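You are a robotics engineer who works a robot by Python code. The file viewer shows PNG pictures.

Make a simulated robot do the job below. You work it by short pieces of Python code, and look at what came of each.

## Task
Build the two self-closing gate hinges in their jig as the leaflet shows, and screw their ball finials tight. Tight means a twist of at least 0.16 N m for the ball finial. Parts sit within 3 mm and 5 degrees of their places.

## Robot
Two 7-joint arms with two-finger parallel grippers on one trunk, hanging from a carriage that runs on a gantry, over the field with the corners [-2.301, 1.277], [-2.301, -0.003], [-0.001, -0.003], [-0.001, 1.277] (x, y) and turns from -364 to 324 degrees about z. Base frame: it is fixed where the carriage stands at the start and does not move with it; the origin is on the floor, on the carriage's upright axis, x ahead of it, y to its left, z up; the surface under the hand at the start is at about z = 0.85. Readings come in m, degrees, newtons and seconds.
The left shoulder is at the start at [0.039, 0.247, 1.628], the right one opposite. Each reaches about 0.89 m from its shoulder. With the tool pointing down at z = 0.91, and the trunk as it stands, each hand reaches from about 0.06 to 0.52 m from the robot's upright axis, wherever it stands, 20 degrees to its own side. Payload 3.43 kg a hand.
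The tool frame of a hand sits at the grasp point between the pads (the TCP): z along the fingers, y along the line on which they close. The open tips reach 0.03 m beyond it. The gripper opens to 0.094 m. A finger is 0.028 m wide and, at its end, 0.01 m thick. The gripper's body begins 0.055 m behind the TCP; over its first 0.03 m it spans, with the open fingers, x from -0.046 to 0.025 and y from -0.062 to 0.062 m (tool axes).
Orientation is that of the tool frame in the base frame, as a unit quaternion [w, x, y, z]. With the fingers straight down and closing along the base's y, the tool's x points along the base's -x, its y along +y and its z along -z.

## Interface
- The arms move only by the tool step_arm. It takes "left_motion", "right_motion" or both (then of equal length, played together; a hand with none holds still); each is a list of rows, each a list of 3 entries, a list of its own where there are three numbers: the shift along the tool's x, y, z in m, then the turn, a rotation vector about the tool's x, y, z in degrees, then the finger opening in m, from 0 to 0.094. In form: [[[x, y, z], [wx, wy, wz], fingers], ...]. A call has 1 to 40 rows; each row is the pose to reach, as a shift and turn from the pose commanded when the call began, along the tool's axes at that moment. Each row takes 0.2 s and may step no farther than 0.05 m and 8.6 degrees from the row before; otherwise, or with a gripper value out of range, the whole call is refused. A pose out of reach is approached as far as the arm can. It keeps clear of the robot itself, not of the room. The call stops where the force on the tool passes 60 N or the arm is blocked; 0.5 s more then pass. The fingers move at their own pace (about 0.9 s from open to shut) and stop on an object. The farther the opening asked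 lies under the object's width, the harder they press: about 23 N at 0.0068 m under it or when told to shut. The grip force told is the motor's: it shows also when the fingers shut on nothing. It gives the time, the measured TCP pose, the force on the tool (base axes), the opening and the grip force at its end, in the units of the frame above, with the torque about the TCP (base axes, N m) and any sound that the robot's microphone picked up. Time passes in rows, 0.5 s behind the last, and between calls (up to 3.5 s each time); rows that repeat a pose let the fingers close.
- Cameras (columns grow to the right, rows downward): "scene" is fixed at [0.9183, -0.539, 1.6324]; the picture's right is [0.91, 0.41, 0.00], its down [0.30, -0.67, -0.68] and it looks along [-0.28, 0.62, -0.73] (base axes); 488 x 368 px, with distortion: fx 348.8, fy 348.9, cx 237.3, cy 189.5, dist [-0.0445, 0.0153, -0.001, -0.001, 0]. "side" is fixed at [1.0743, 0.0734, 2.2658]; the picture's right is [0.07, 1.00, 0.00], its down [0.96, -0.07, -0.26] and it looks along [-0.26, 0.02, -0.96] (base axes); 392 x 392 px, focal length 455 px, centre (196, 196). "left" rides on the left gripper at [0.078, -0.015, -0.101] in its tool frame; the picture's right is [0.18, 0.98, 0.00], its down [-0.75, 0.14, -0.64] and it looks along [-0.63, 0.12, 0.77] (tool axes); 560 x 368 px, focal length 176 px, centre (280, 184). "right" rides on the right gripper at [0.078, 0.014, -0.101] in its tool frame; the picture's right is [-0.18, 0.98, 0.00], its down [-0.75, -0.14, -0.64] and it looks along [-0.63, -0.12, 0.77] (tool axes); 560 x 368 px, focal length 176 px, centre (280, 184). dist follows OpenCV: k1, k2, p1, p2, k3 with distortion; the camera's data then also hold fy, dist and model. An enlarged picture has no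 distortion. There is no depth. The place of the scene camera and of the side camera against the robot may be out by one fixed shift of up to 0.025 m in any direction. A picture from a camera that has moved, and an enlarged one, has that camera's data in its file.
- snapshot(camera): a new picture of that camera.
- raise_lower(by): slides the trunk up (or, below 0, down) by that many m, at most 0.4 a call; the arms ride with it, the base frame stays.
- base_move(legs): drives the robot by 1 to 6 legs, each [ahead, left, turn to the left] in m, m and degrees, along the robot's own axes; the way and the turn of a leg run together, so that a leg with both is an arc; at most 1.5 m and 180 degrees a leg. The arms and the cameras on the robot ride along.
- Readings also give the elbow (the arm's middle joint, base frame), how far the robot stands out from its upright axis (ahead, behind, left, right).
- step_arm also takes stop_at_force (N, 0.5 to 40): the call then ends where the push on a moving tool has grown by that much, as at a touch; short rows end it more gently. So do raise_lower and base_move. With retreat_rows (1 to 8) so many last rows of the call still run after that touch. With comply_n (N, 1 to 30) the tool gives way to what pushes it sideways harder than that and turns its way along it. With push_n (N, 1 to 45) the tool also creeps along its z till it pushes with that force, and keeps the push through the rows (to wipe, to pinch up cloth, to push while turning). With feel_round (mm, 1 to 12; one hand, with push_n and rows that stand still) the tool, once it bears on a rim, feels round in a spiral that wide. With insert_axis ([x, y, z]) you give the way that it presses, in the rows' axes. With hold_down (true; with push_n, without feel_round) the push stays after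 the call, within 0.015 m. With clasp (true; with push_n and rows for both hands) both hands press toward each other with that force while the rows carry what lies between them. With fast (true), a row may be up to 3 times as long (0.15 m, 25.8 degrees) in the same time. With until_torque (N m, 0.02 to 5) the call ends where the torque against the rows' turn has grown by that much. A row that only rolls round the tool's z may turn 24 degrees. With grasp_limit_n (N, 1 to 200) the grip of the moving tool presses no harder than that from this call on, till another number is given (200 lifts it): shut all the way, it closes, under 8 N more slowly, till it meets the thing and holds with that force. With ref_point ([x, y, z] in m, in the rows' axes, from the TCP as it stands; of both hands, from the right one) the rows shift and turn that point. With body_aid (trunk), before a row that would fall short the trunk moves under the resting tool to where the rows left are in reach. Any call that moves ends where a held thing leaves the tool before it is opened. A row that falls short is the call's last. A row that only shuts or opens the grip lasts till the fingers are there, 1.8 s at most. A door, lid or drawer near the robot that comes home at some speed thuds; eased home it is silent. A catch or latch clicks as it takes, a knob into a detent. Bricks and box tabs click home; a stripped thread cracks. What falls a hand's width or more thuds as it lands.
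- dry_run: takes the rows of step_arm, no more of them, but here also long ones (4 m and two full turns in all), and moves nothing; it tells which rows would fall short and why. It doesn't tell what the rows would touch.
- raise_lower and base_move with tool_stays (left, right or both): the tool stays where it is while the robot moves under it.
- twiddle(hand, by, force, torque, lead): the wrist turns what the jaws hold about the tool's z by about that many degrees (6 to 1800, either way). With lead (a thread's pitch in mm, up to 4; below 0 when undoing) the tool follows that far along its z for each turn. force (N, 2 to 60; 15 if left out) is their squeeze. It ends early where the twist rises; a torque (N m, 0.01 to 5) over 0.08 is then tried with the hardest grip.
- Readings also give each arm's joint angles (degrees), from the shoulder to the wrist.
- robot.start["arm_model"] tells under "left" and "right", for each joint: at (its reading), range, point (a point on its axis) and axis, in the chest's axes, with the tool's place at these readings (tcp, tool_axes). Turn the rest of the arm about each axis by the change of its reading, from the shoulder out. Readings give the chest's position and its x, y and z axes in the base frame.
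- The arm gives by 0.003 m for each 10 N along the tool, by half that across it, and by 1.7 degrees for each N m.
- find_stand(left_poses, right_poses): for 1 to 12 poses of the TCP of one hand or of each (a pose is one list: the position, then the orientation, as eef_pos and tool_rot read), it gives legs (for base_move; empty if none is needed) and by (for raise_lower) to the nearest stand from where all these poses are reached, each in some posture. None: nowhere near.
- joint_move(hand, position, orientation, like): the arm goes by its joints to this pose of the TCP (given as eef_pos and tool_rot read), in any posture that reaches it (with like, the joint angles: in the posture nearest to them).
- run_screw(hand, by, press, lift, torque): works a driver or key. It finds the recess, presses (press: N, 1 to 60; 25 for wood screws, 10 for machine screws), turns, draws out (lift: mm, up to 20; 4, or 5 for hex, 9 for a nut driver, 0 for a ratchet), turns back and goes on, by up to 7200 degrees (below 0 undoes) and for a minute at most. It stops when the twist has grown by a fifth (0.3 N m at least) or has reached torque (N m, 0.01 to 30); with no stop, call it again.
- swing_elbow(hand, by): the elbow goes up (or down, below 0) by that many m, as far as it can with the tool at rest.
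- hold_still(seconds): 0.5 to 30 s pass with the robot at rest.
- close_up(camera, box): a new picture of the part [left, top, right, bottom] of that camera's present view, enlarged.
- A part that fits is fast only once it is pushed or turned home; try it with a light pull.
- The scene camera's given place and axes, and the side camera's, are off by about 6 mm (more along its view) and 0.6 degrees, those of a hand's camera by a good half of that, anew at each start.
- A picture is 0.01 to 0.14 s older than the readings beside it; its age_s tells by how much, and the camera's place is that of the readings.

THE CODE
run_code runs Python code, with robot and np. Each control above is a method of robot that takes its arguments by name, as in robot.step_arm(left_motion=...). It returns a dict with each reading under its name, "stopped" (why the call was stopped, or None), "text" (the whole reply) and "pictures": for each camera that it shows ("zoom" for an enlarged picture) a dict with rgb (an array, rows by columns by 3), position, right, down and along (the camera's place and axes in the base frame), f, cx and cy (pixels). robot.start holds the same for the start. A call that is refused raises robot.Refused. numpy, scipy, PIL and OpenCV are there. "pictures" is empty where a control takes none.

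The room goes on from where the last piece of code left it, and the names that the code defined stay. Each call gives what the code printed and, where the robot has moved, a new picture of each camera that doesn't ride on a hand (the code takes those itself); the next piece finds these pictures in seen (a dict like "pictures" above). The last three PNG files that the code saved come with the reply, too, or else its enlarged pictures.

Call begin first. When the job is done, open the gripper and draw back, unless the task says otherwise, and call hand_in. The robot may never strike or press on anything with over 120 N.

Request:
begin()

```text
The code runs in /workdir/runs/start0.
time: 0.0
left_eef_pos: [0.4298, 0.1759, 1.1351]
left_tool_rot: [0.0, 0.001, 1.0, 0.001]
left_contact_force: [1.0, -0.1, -0.4]
left_torque: [0.03, -0.02, 0.02]
left_finger_gap: 0.0941
left_finger_force: 0.1
left_joint angles: [0.6, -0.5, -9.5, 99.9, -2.3, -100.6, 11.7]
left_elbow: [0.0755, 0.2383, 1.2894]
right_eef_pos: [0.4478, -0.2482, 1.1424]
right_tool_rot: [0.001, 0.0, 1.0, 0.0]
right_contact_force: [0.7, 0.1, 0.6]
right_torque: [0.02, -0.02, -0.01]
right_finger_gap: 0.094
right_finger_force: 0.2
right_joint angles: [3.0, 0.1, 0.1, 98.4, 0.4, -101.4, -0.5]
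right_elbow: [0.0881, -0.2444, 1.2907]
trunk travel left (down, up): [-0.781, 0.0]
robot x, y, heading: [-0.0014, -0.0019, -0.1]
stands out: [0.495, 0.094, 0.304, 0.31]
chest position: [-0.001, 0.0, 1.6272]
chest axes: [[1.0, 0.0, 0.0], [0.0, 1.0, 0.0], [0.0, 0.0, 1.0]]
at 0 s; pictures: scene, side
```

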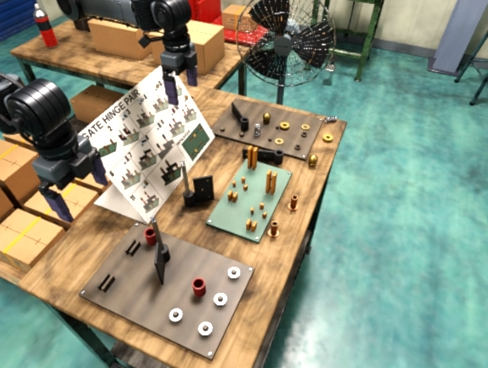

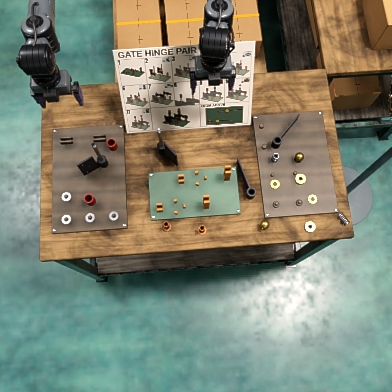

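```python
from PIL import Image
import cv2, json
def save(p, name, scale=1):
    im = Image.fromarray(p['rgb'].astype('uint8'))
    if scale!=1: im = im.resize((int(im.width*scale), int(im.height*scale)), Image.LANCZOS)
    im.save(name)
r = robot.close_up(camera='side', box=[110,35,260,140])
print(r['text']); p=r['pictures']['zoom']; print(p['rgb'].shape); save(p,'a.png')
r = robot.close_up(camera='scene', box=[75,60,225,225])
p=r['pictures']['zoom']; print(p['rgb'].shape); save(p,'b.png')
print(robot.start.keys())
print(robot.start['arm_model'])
```

```text
2.61 times; it has an f, cx and cy of its own
(392, 392, 3)
(372, 488, 3)
dict_keys(['stopped', 'text', 'time', 'left_eef_pos', 'left_tool_rot', 'left_contact_force', 'left_torque', 'left_finger_gap', 'left_finger_force', 'left_joint angles', 'left_elbow', 'right_eef_pos', 'right_tool_rot', 'right_contact_force', 'right_torque', 'right_finger_gap', 'right_finger_force', 'right_joint angles', 'right_elbow', 'trunk travel left (down, up)', 'robot x, y, heading', 'stands out', 'chest position', 'chest axes', 'pictures', 'arm_model'])
{'left': {'at': [0.56, -0.52, -9.45, 99.91, -2.31, -100.56, 11.73], 'range': [[-66.0, 170.0], [-23.0, 147.0], [-147.0, 147.0], [2.0, 144.0], [-84.0, 84.0], [-115.0, 115.0], [-172.0, 172.0]], 'point': [[0.04, 0.1732, 0.0], [0.04, 0.2462, 0.0], [0.041, 0.2453, -0.1016], [0.0741, 0.238, -0.3384], [0.3543, 0.1914, -0.3173], [0.4295, 0.1758, -0.303], [0.4295, 0.1758, -0.358]], 'axis': [[0.0, -1.0, 0.0], [1.0, 0.0, 0.0098], [-0.0098, 0.0091, 0.9999], [-0.1643, -0.9864, 0.0074], [-0.1794, 0.0373, 0.9831], [-0.2032, -0.9791, 0.0], [0.0, 0.0, 1.0]], 'slides': [False, False, False, False, False, False, False], 'tcp': [0.4295, 0.1758, -0.493], 'tool_axes': [[-1.0, -0.0001, 0.0], [-0.0001, 1.0, 0.0],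 [0.0, 0.0, -1.0]]}, 'right': {'at': [3.01, 0.08, 0.14, 98.37, 0.36, -101.37, -0.5], 'range': [[-66.0, 170.0], [-23.0, 147.0], [-147.0, 147.0], [2.0, 144.0], [-84.0, 84.0], [-115.0, 115.0], [-172.0, 172.0]], 'point': [[0.04, -0.1732, 0.0], [0.04, -0.2462, 0.0], [0.0453, -0.2463, -0.1015], [0.089, -0.2467, -0.3367], [0.3726, -0.2474, -0.3115], [0.4493, -0.2481, -0.2961], [0.4493, -0.2481, -0.3511]], 'axis': [[0.0, -1.0, 0.0], [-0.9986, 0.0, -0.0524], [0.0524, -0.0014, -0.9986], [-0.0024, -1.0, 0.0013], [0.1972, -0.0017, -0.9804], [-0.0087, -1.0, 0.0], [0.0, 0.0, -1.0]], 'slides': [False, False, False, False, False, False, False], 'tcp': [0.4493, -0.2481, -0.4861], 'tool_axes': [[-1.0, -0.0001, 0.0], [-0.0001, 1.0, 0.0], [0.0, 0.0, -1.0]]}}
at 0 s; pictures: a.png, b.png
```

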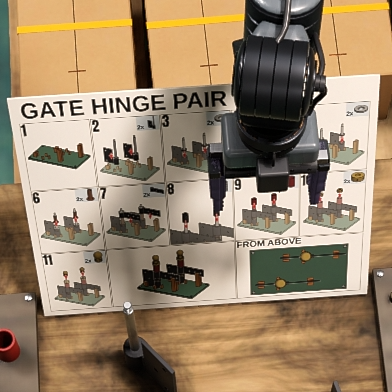

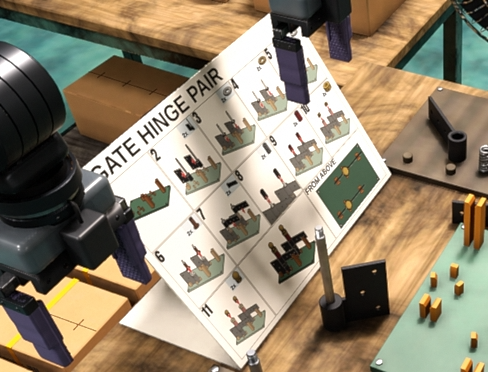

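```python
r = robot.snapshot(camera='left'); p=r['pictures']['left']; save(p,'a.png',2); print({k:v for k,v in p.items() if k!='rgb'})
r = robot.snapshot(camera='right'); p=r['pictures']['right']; save(p,'b.png',2)
r = robot.close_up(camera='side', box=[140,140,280,245]);p=r['pictures']['zoom']; save(p,'c.png',2); print({k:v for k,v in p.items() if k!='rgb'})
print({k:{a:b for a,b in v.items() if a!='rgb'} for k,v in robot.start['pictures'].items()})
```

```text
{'position': array([0.3504, 0.1629, 1.2362]), 'right': array([-1.838e-01,  9.830e-01, -4.000e-04]), 'down': array([0.7543, 0.1413, 0.6412]), 'along': array([ 0.6303,  0.1176, -0.7674]), 'f': 176.3, 'cx': 280.0, 'cy': 184.0, 'age_s': 0.046}
{'position': array([1.0743, 0.0734, 2.2658]), 'right': array([0.0726, 0.9974, 0.    ]), 'down': array([ 0.9619, -0.07  , -0.2642]), 'along': array([-0.2635,  0.0192, -0.9645]), 'f': 1274.7, 'cx': 156.8, 'cy': 205.8, 'age_s': 0.119}
{'scene': {'position': array([ 0.9183, -0.539 ,  1.6324]), 'right': array([0.9123, 0.4094, 0.    ]), 'down': array([ 0.3004, -0.6693, -0.6796]), 'along': array([-0.2782,  0.62  , -0.7336]), 'f': 348.8, 'cx': 237.3, 'cy': 189.5, 'fy': 348.9, 'dist': array([-0.0445,  0.0153, -0.001 , -0.001 ,  0.    ]), 'model': 'radial', 'age_s': 0.105}, 'right': {'position': array([ 0.3704, -0.2335,  1.2426]), 'right': array([1.840e-01, 9.829e-01, 6.000e-04]), 'down': array([ 0.7537, -0.1415,  0.6417]), 'along': array([ 0.6309, -0.1177, -0.7669]), 'f': 176.3, 'cx': 280.0, 'cy': 184.0, 'age_s': 0.046}, 'left': {'position': array([0.3504, 0.1629, 1.2362]), 'right': array([-1.838e-01,  9.830e-01, -4.000e-04]), 'down': array([0.7543, 0.1413, 0.6412]), 'along': array([ 0.6303,  0.1176, -0.7674]), 'f': 176.3, 'cx': 280.0, 'cy': 184.0, 'age_s': 0.046}, 'side': {'position':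 array([1.0743, 0.0734, 2.2658]), 'right': array([0.0726, 0.9974, 0.    ]), 'down': array([ 0.9619, -0.07  , -0.2642]), 'along': array([-0.2635,  0.0192, -0.9645]), 'f': 455.2, 'cx': 196.0, 'cy': 196.0, 'age_s': 0.119}}
at 0 s; pictures: a.png, b.png, c.png
```

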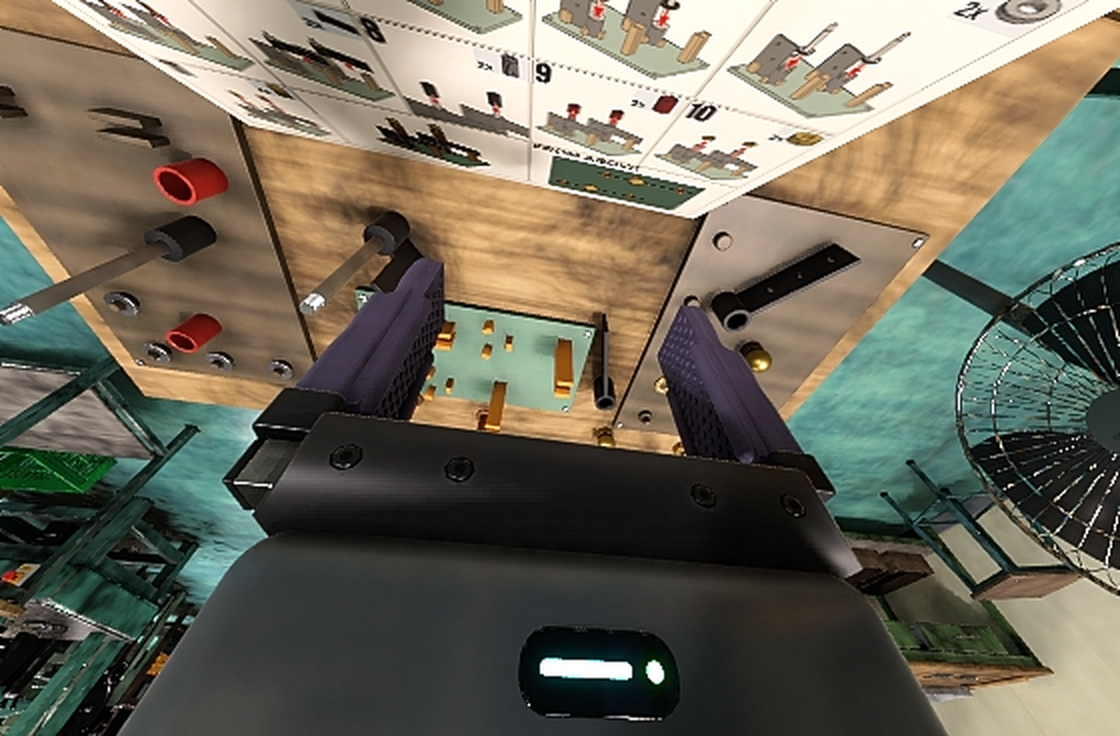

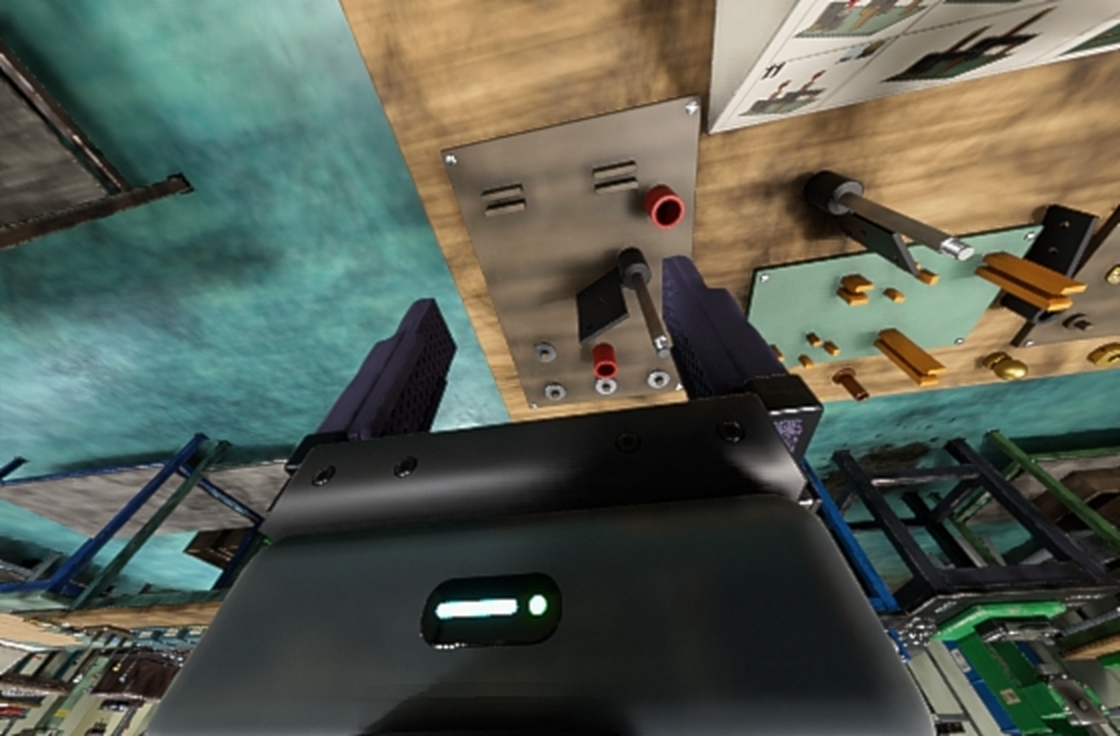

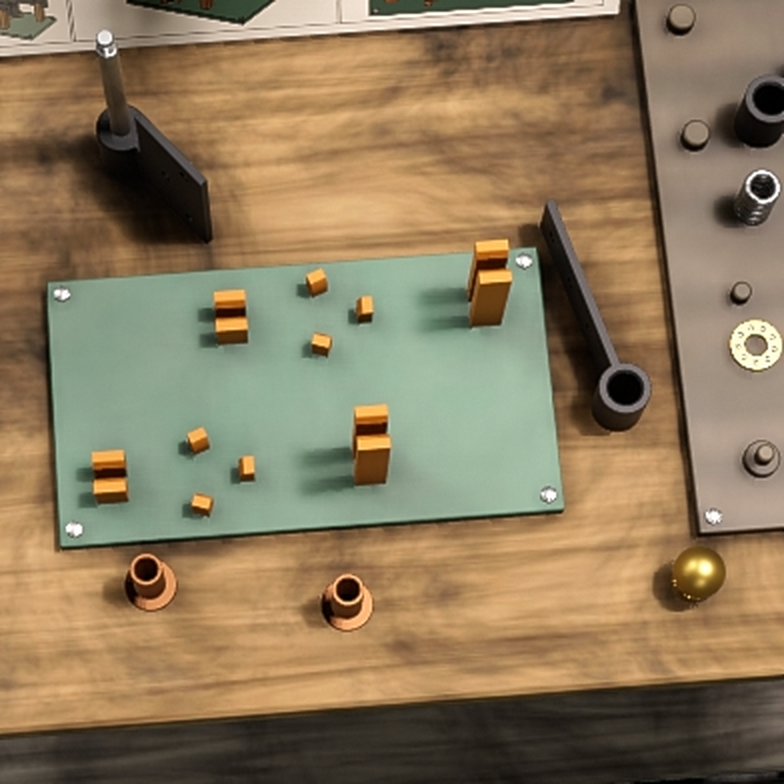

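```python
from scipy.spatial.transform import Rotation as Rot, Slerp
np.set_printoptions(precision=4, suppress=True, linewidth=160)
S = dict(robot.start)
def q2R(q): return Rot.from_quat([q[1],q[2],q[3],q[0]]).as_matrix()
def R2q(R):
    q=Rot.from_matrix(R).as_quat(); return [q[3],q[0],q[1],q[2]]
def upd(r):
    for k,v in r.items():
        if k not in ('pictures',): S[k]=v
    return r
def pose(h): return np.array(S[h+'_eef_pos']), q2R(S[h+'_tool_rot'])
def Rdown(yaw=0.):  # tool down, yaw about base z
    return Rot.from_euler('z',yaw,degrees=True).as_matrix()@np.diag([-1.,1,-1])
def brief(r,h=None):
    for hh in ([h] if h else ['left','right']):
        p,R=pose(hh)
        print(hh,'p',p,'z',R[:,2],'x',R[:,0],'F',S[hh+'_contact_force'],'T',S[hh+'_torque'],'gap',S[hh+'_finger_gap'],'ff',S[hh+'_finger_force'],'elb',S[hh+'_elbow'],'J',S[hh+'_joint angles'])
    print('stopped',r.get('stopped'),'t',S['time'])
def ray(p,u,v):
    x=(u-p['cx'])/p['f']; y=(v-p['cy'])/p.get('fy',p['f'])
    if 'dist' in p and p['dist'] is not None:
        K=np.array([[p['f'],0,p['cx']],[0,p.get('fy',p['f']),p['cy']],[0,0,1.]])
        x,y=cv2.undistortPoints(np.array([[[u,v]]],float),K,np.array(p['dist'],float))[0,0]
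    d=np.array(p['along'])+x*np.array(p['right'])+y*np.array(p['down'])
    return np.array(p['position']), d/np.linalg.norm(d)
def onz(p,u,v,z):
    o,d=ray(p,u,v); return o+d*(z-o[2])/d[2]
def proj(p,X):
    d=np.array(X)-p['position']; z=d@p['along']
    return np.array([p['cx']+p['f']*(d@p['right'])/z, p['cy']+p.get('fy',p['f'])*(d@p['down'])/z])
def tri(rays):
    A=np.zeros((3,3));b=np.zeros(3)
    for o,d in rays:
        M=np.eye(3)-np.outer(d,d);A+=M;b+=M@o
    X=np.linalg.solve(A,b)
    return X,[float(np.linalg.norm(np.cross(X-o,d))) for o,d in rays]
sd=robot.start['pictures']['side']; sc=robot.start['pictures']['scene']
# leaflet corners
for nm,a,b in [('TL',(113,50),(83,130)),('TR',(254,41),(162,66)),('BL',(126,133),(149,222)),('BR',(250,124),(215,137))]:
    print(nm,tri([ray(sd,*a),ray(sc,*b)]))
for nm,a,b in [('jig1',(149,173),(207,222)),('jig2',(236,167),(246,159)),('jig3',(240,214),(292,170)),('jig4',(151,220),(258,242))]:
    print(nm,tri([ray(sd,*a),ray(sc,*b)]))
print(robot.dry_run(left_motion=[[[0,0.15,-0.08],[0,0,0],0.094]])['text'])
```

```text
TL (array([ 0.3334, -0.1034,  1.1465]), [0.003386221645794479, 0.003386221645794345])
TR (array([0.2885, 0.3   , 1.0946]), [0.00580467548404589, 0.0058046754840460025])
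BL (array([ 0.4658, -0.1123,  0.8824]), [0.0005542745623390715, 0.0005542745623390592])
BR (array([0.4588, 0.2979, 0.8717]), [0.0004799963277526287, 0.0004799963277525265])
jig1 (array([ 0.6066, -0.0439,  0.8764]), [0.0007976981808684753, 0.0007976981808688407])
jig2 (array([0.6034, 0.2369, 0.8723]), [0.002539954741831016, 0.002539954741831021])
jig3 (array([0.7606, 0.2331, 0.8872]), [0.004705868459068569, 0.004705868459068688])
jig4 (array([ 0.7583, -0.045 ,  0.8718]), [0.002519847895677181, 0.0025198478956769874])
left hand would fall short: row 1 (row 1: the arm would meet the robot's body; short by 0.117 m and 0.0 degrees; another posture of the arm reaches the last pose; with body_aid the robot looks for a place from which the rows are in reach)
at 0 s; pictures: scene, side
```

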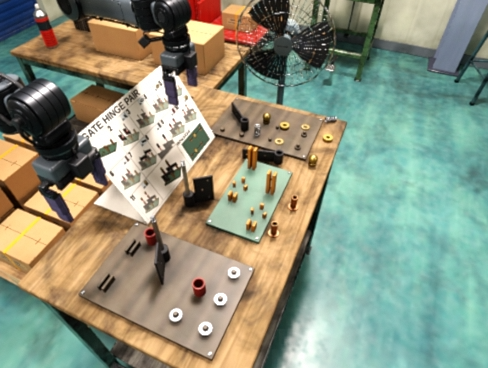

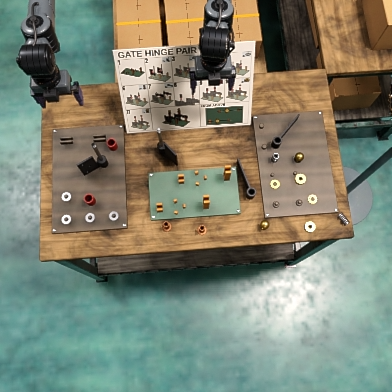

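```python
G={'left':0.094,'right':0.094}
def rows_to(h,targets,step=0.04,astep=7.,grip=None,start=None):
    p0,R0=pose(h) if start is None else start
    rows=[];pa,Ra=p0,R0
    for t in targets:
        pb=np.array(t[0],float);Rb=Ra if t[1] is None else t[1]
        g=t[2] if len(t)>2 and t[2] is not None else (G[h] if grip is None else grip)
        rv=Rot.from_matrix(Ra.T@Rb).as_rotvec()
        n=max(1,int(np.ceil(np.linalg.norm(pb-pa)/step)),int(np.ceil(np.degrees(np.linalg.norm(rv))/astep)))
        for i in range(1,n+1):
            s=i/n;p=pa+(pb-pa)*s;R=Ra@Rot.from_rotvec(rv*s).as_matrix()
            rows.append([(R0.T@(p-p0)).tolist(),np.degrees(Rot.from_matrix(R0.T@R).as_rotvec()).tolist(),float(g)])
        pa,Ra=pb,Rb
    return rows
def dry(h,targets,**k):
    rows=rows_to(h,targets,**k)
    return robot.dry_run(**{h+'_motion':rows[:40]})['text']
def go(h,p,R=None,grip=None,step=0.04,astep=7.,hold=0,quiet=False,**kw):
    if grip is not None: G[h]=grip
    rows=rows_to(h,[(p,R)],step=step,astep=astep)
    rows+= [rows[-1]]*hold
    assert len(rows)<=40,len(rows)
    r=upd(robot.step_arm(**{h+'_motion':rows},**kw))
    if not quiet or r.get('stopped'): brief(r,h)
    return r
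for t in [[0.45,0.42,1.16],[0.5,0.42,1.2],[0.5,0.42,1.15],[0.55,0.35,1.2],[0.6,0.3,1.2]]:
    print(t,dry('left',[(t,Rdown())]))
for h,P in [('left',[0.68,0.1,0.9]),('left',[0.8,0.1,0.88]),('left',[0.8,0.45,0.88]),('right',[0.75,-0.3,0.88]),('right',[0.7,0.0,1.05]),('left',[0.7,0.0,1.05])]:
    print(h,P,robot.find_stand(**{h+'_poses':[P+[0,0,1,0]]})['text'])
```

```text
[0.45, 0.42, 1.16] left hand would fall short: row 4, 5, 6, 7 (row 4: the arm would meet the robot's body; short by 0.024 m and 0.0 degrees; another posture of the arm reaches the last pose; with body_aid the robot looks for a place from which the rows are in reach)
[0.5, 0.42, 1.2] left hand would fall short: row 3, 4, 5, 6, 7 (row 3: the arm would meet the robot's body; short by 0.025 m and 0.0 degrees; another posture of the arm reaches the last pose; with body_aid the robot looks for a place from which the rows are in reach)
[0.5, 0.42, 1.15] every row is in reach
[0.55, 0.35, 1.2] left hand would fall short: row 4, 5, 6 (row 4: the arm would meet the robot's body; short by 0.024 m and 0.0 degrees; another posture of the arm reaches the last pose; with body_aid the robot looks for a place from which the rows are in reach)
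[0.6, 0.3, 1.2] every row is in reach
left [0.68, 0.1, 0.9] legs: [[0.0, 0.0, -30.0]]
by: -0.4
left [0.8, 0.1, 0.88] legs: [[0.0, 0.0, -60.0]]
by: -0.5
left [0.8, 0.45, 0.88] legs: [[0.0, 0.3, 0.0], [0.0, 0.0, -60.0]]
by: -0.5
right [0.75, -0.3, 0.88] legs: [[0.0, 0.0, 60.0]]
by: -0.5
right [0.7, 0.0, 1.05] legs: [[0.0, 0.075, 0.0], [0.0, 0.0, 30.0]]
by: -0.3
left [0.7, 0.0, 1.05] legs: [[0.0, 0.0, -60.0]]
by: -0.1
at 0 s; pictures: scene, side
```

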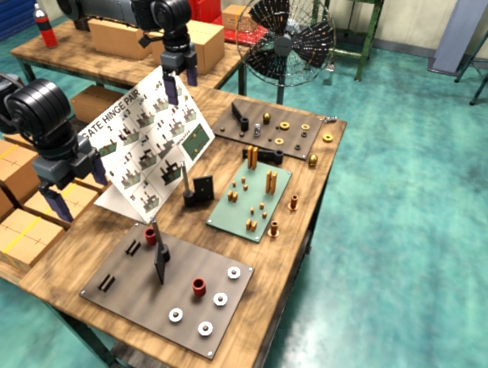

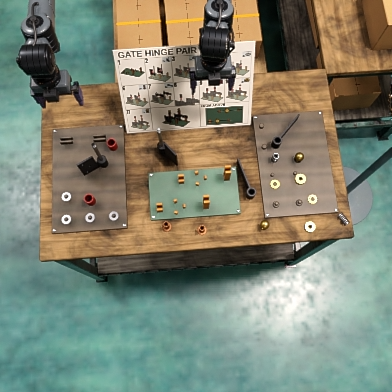

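```python
r=go('left',[0.5,0.42,1.15],Rdown())
def zoom(cam,box):
    return robot.close_up(camera=cam,box=[float(b) for b in box])['pictures']['zoom']
p=zoom('side',[110,25,260,140]); save(p,'a.png',3)
```

```text
left p [0.4976 0.4212 1.1495] z [-0.002 -0.004 -1.   ] x [-1.     0.004  0.002] F [-0.1, -0.3, -0.2] T [0.03, -0.02, 0.02] gap 0.0941 ff 0.0 elb [0.17, 0.2885, 1.315] J [18.2, 4.6, 27.8, 80.0, -28.0, -99.4, -0.2]
stopped None t 2.5
at 2 s; pictures: scene, side, a.png
```

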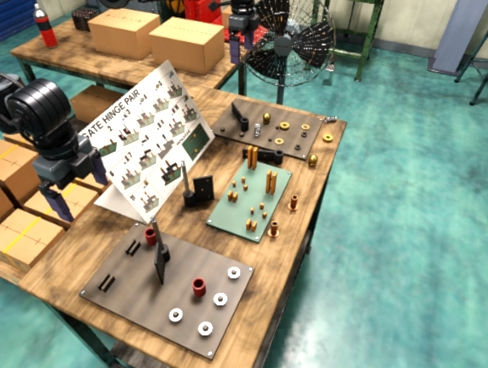

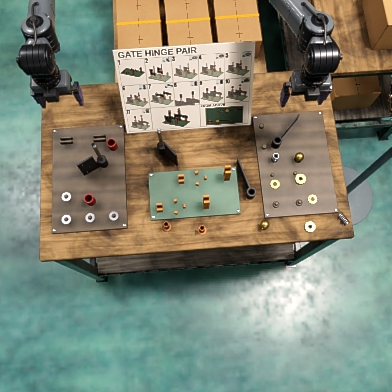

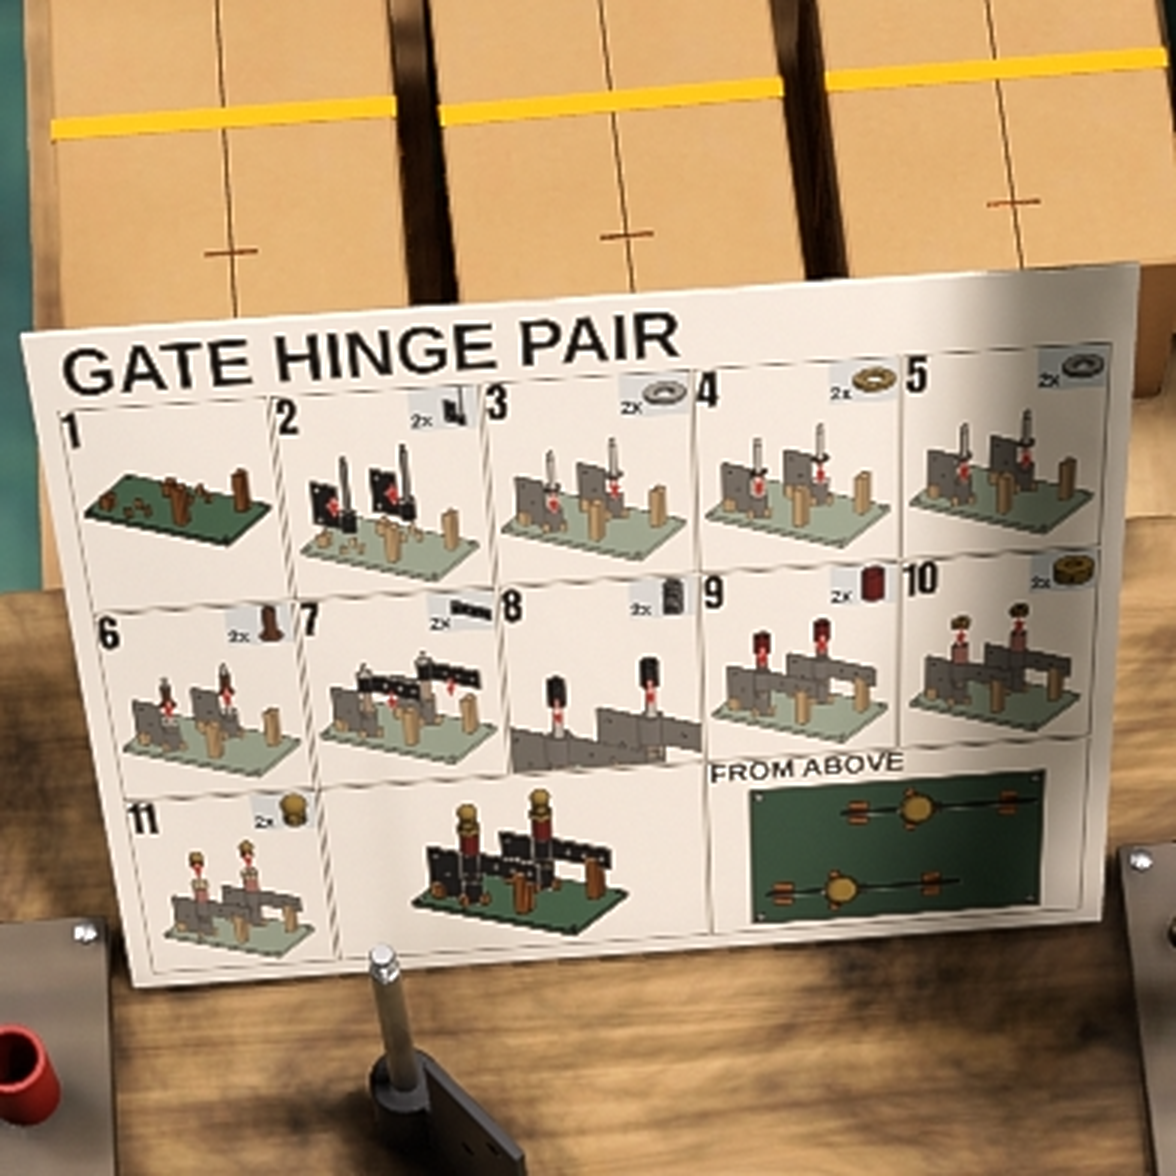

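```python
save(zoom('side',[114,50,179,115]),'a.png',3)
save(zoom('side',[170,48,255,110]),'b.png',3)
save(zoom('side',[150,75,215,135]),'c.png',3)
```

```text
at 2 s; pictures: a.png, b.png, c.png
```

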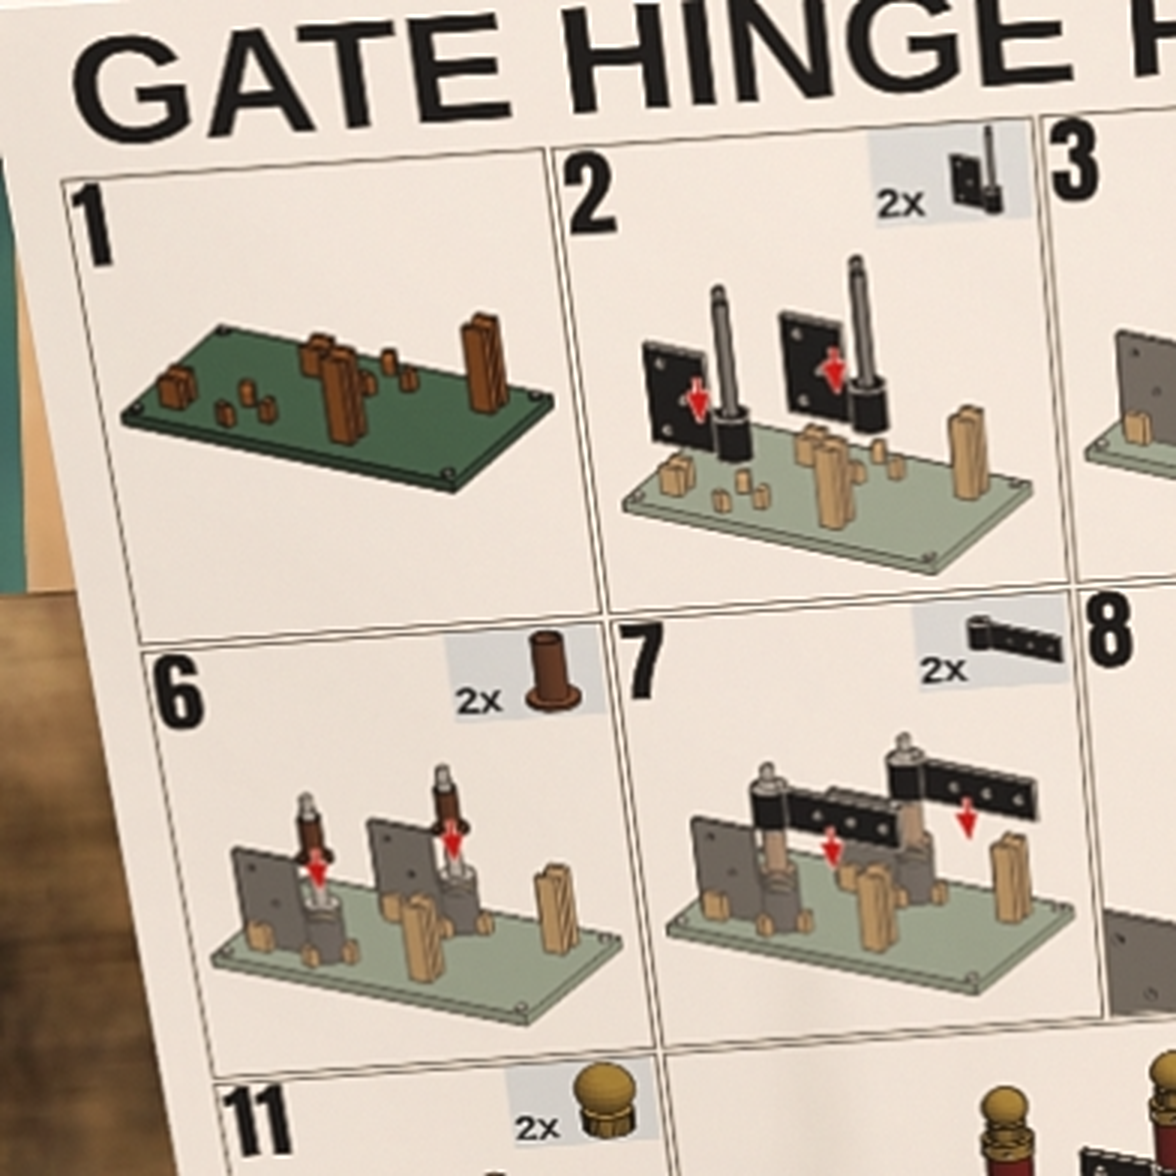

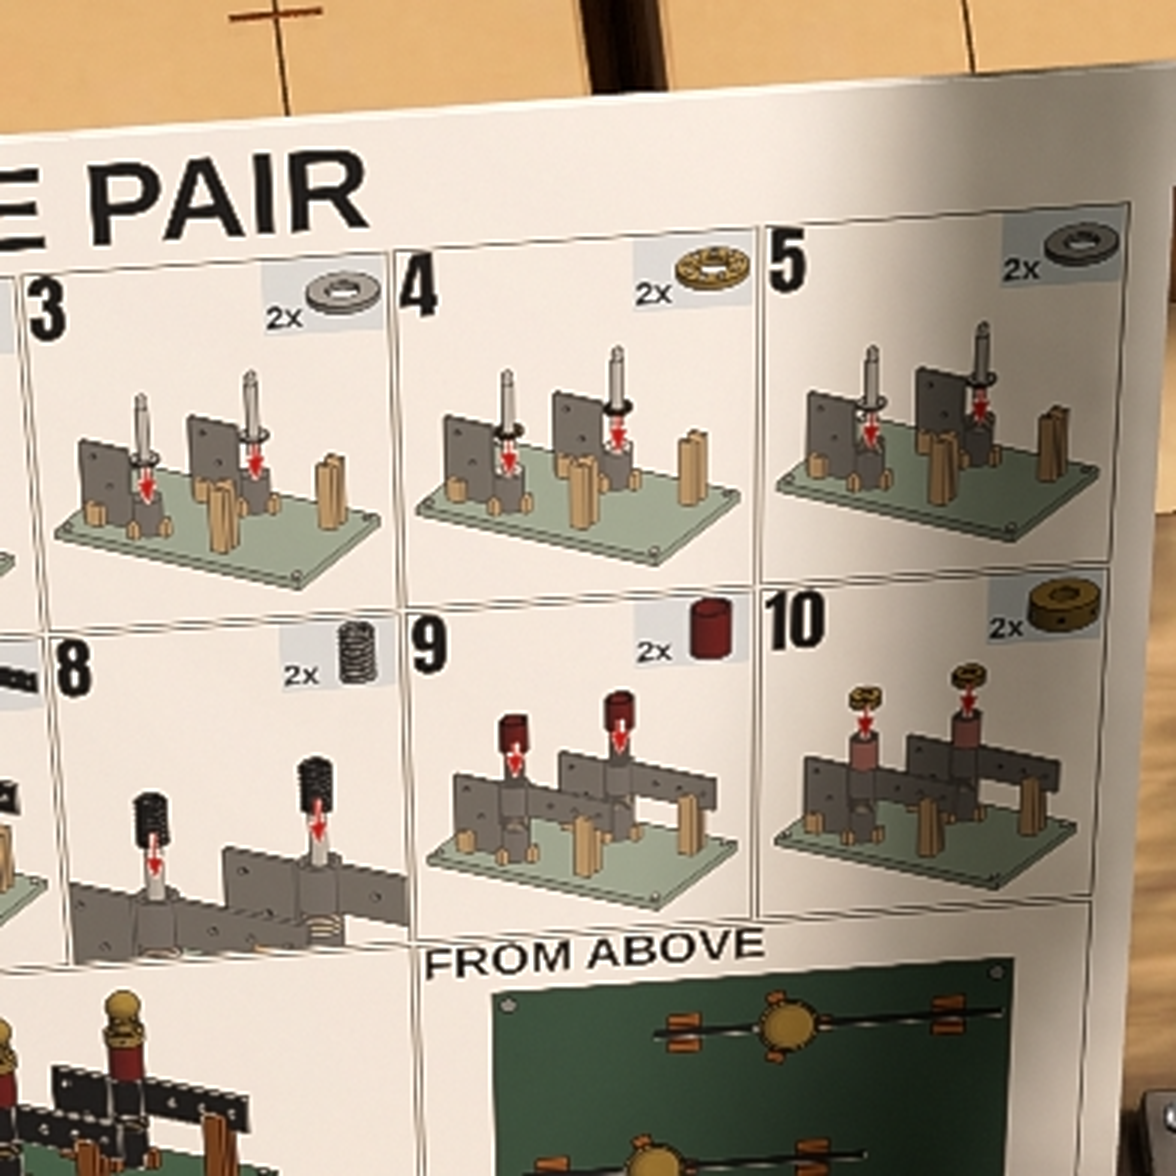

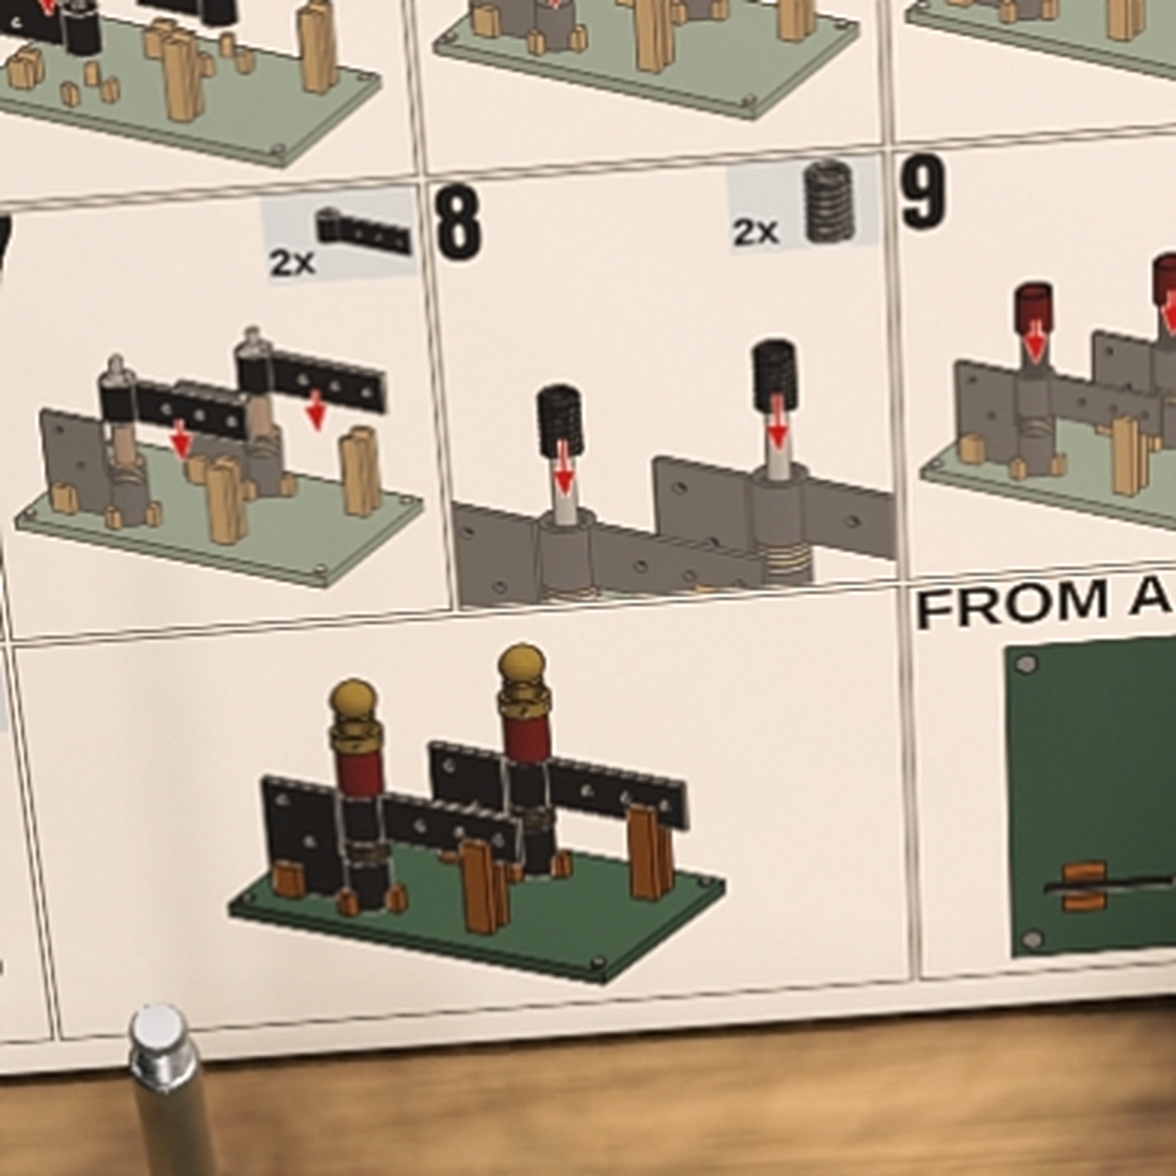

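```python
Z={}
Z['R']=zoom('side',[40,120,150,235]);save(Z['R'],'a.png',3)
Z['L1']=zoom('side',[245,105,330,190]);save(Z['L1'],'b.png',3)
Z['L2']=zoom('side',[250,150,355,245]);save(Z['L2'],'c.png',3)
```

```text
at 2 s; pictures: a.png, b.png, c.png
```

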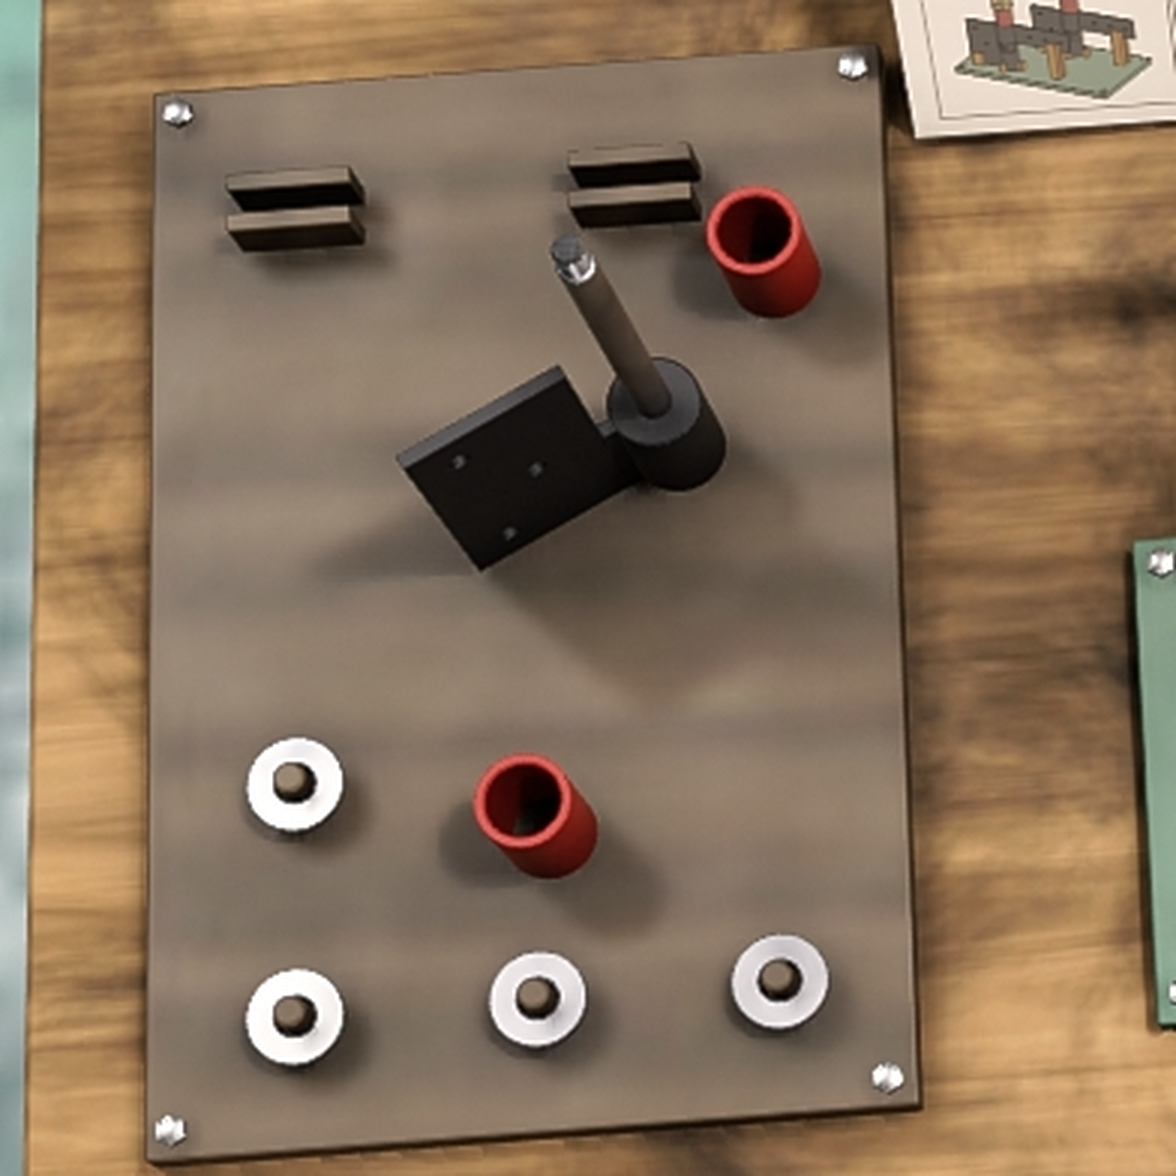

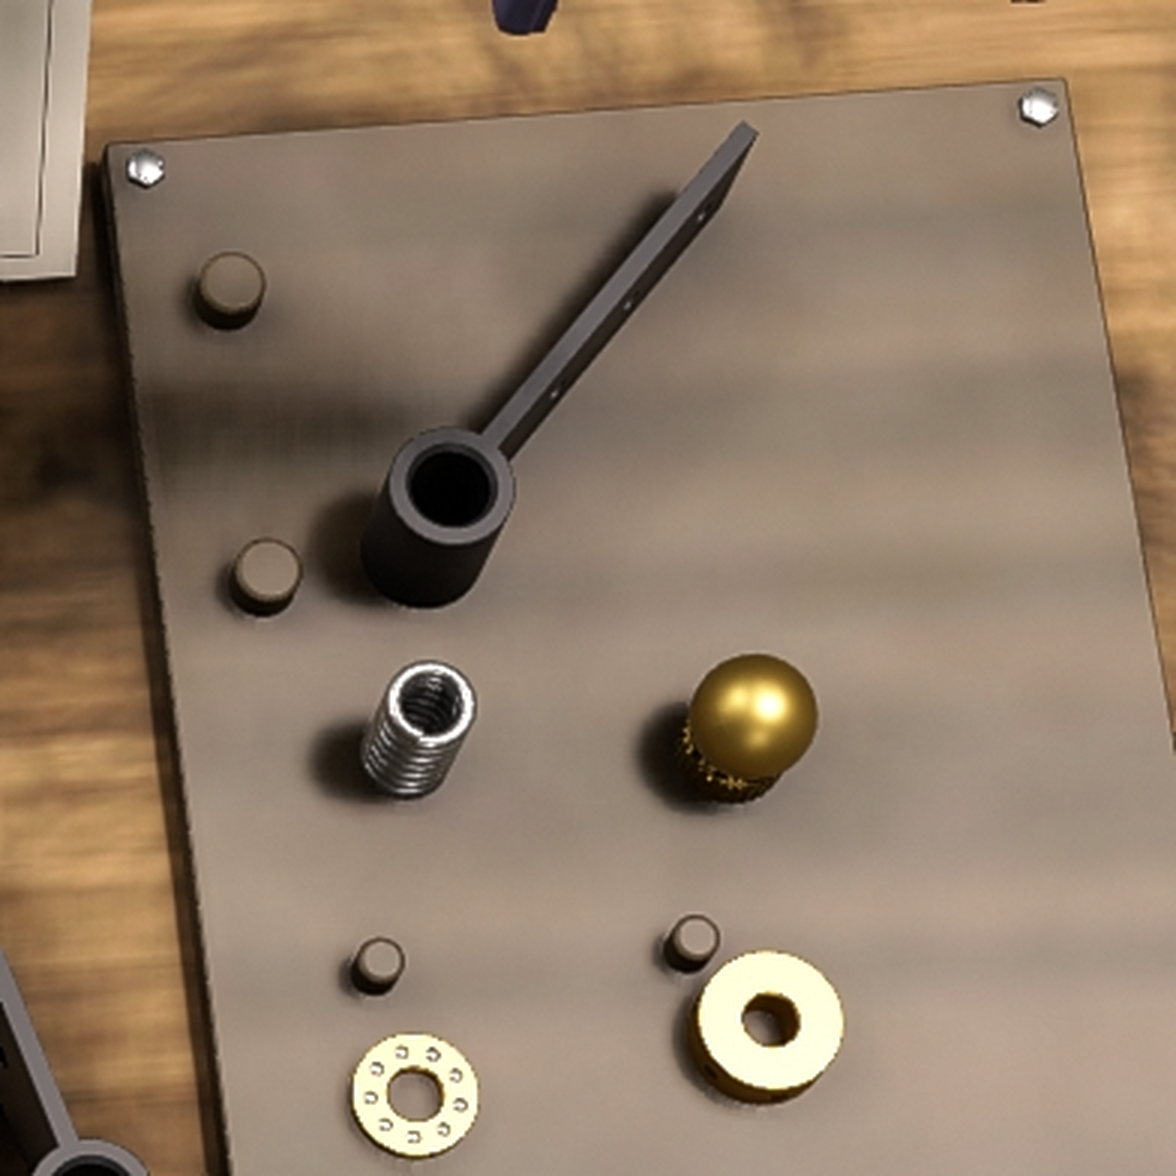

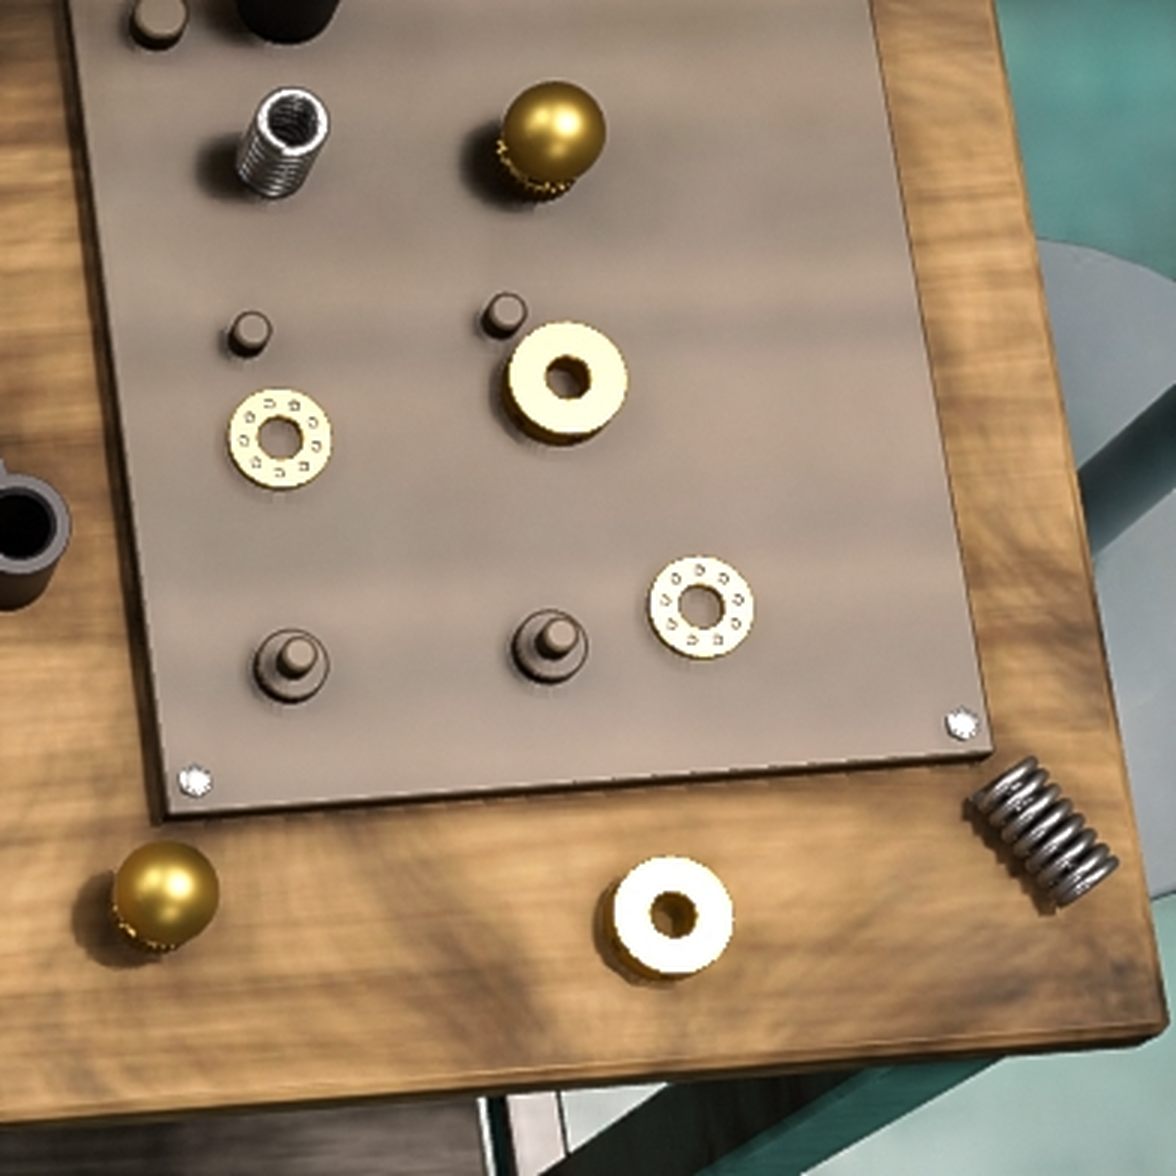

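```python
import time
AM=robot.start['arm_model']
def fk(h,q,chest=None,Rc=None,full=False):
    m=AM[h]; T=np.eye(4); pts=[]
    for i in range(7):
        a=np.array(m['axis'][i]);a/=np.linalg.norm(a);p=np.array(m['point'][i])
        pts.append(T[:3,:3]@p+T[:3,3])
        R=Rot.from_rotvec(a*np.radians(q[i]-m['at'][i])).as_matrix()
        Ti=np.eye(4);Ti[:3,:3]=R;Ti[:3,3]=p-R@p
        T=T@Ti
    P=T[:3,:3]@np.array(m['tcp'])+T[:3,3]; R=T[:3,:3]@np.array(m['tool_axes']).T
    if chest is None: chest=np.array(S['chest position']);Rc=np.array(S['chest axes']).T
    P=Rc@P+chest;R=Rc@R;pts=[Rc@p+chest for p in pts]
    return (P,R,np.array(pts)) if full else (P,R)
print(fk('left',S['left_joint angles'],full=True),S['left_eef_pos'])
print(fk('right',S['right_joint angles'],full=True),S['right_eef_pos'])
sd=seen['side'];sc=seen['scene']
for nm,a,b in [('TL',(113,50),(80,133)),('TR',(255,41),(168,60)),('pinA',(160,129),(183,164)),('pinB',(93,144),(154,220)),('ball',(264,225),(313,158)),('spring',(343,218),(331,119)),('washer',(66,219),(205,329))]:
    print(nm,tri([ray(sd,*a),ray(sc,*b)]))
save(zoom('scene',[140,130,330,270]),'a.png',2.4)
save(zoom('scene',[200,85,350,185]),'b.png',2.4)
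save(zoom('scene',[70,210,260,360]),'c.png',2.4)
```

```text
(array([0.4987, 0.4207, 1.1485]), array([[-1.    ,  0.0013, -0.0005],
       [ 0.0013,  1.    , -0.0024],
       [ 0.0005, -0.0024, -1.    ]]), array([[0.0389, 0.173 , 1.6274],
       [0.0389, 0.246 , 1.6274],
       [0.0706, 0.2541, 1.5311],
       [0.1703, 0.2876, 1.3163],
       [0.4218, 0.421 , 1.3258],
       [0.4988, 0.4212, 1.3385],
       [0.4988, 0.4211, 1.2835]])) [0.4976, 0.4212, 1.1495]
(array([ 0.4481, -0.2484,  1.1408]), array([[-1.    ,  0.    , -0.0002],
       [ 0.    ,  1.    , -0.0005],
       [ 0.0002, -0.0005, -1.    ]]), array([[ 0.0389, -0.1734,  1.6274],
       [ 0.0389, -0.2464,  1.6274],
       [ 0.0442, -0.2466,  1.5259],
       [ 0.0878, -0.2471,  1.2907],
       [ 0.3715, -0.2476,  1.3155],
       [ 0.4482, -0.2483,  1.3308],
       [ 0.4482, -0.2483,  1.2758]])) [0.4477, -0.2485, 1.1424]
TL (array([ 0.3245, -0.1059,  1.1359]), [0.0016910121266506986, 0.0016910121266506407])
TR (array([0.3116, 0.2984, 1.122 ]), [0.0017057510817459598, 0.0017057510817459515])
pinA (array([0.5195, 0.0067, 1.0157]), [8.261312591500264e-06, 8.26131259150345e-06])
pinB (array([ 0.561 , -0.1883,  1.0321]), [0.0013000524823167895, 0.0013000524823167353])
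ball (array([0.8045, 0.3019, 0.8974]), [0.0029235579577507947, 0.002923557957750694])
spring (array([0.801 , 0.5515, 0.8828]), [0.0005926373625275613, 0.000592637362527704])
washer (array([ 0.7398, -0.3072,  0.8836]), [0.0013818996211194038, 0.0013818996211193031])
at 2 s; pictures: a.png, b.png, c.png
```

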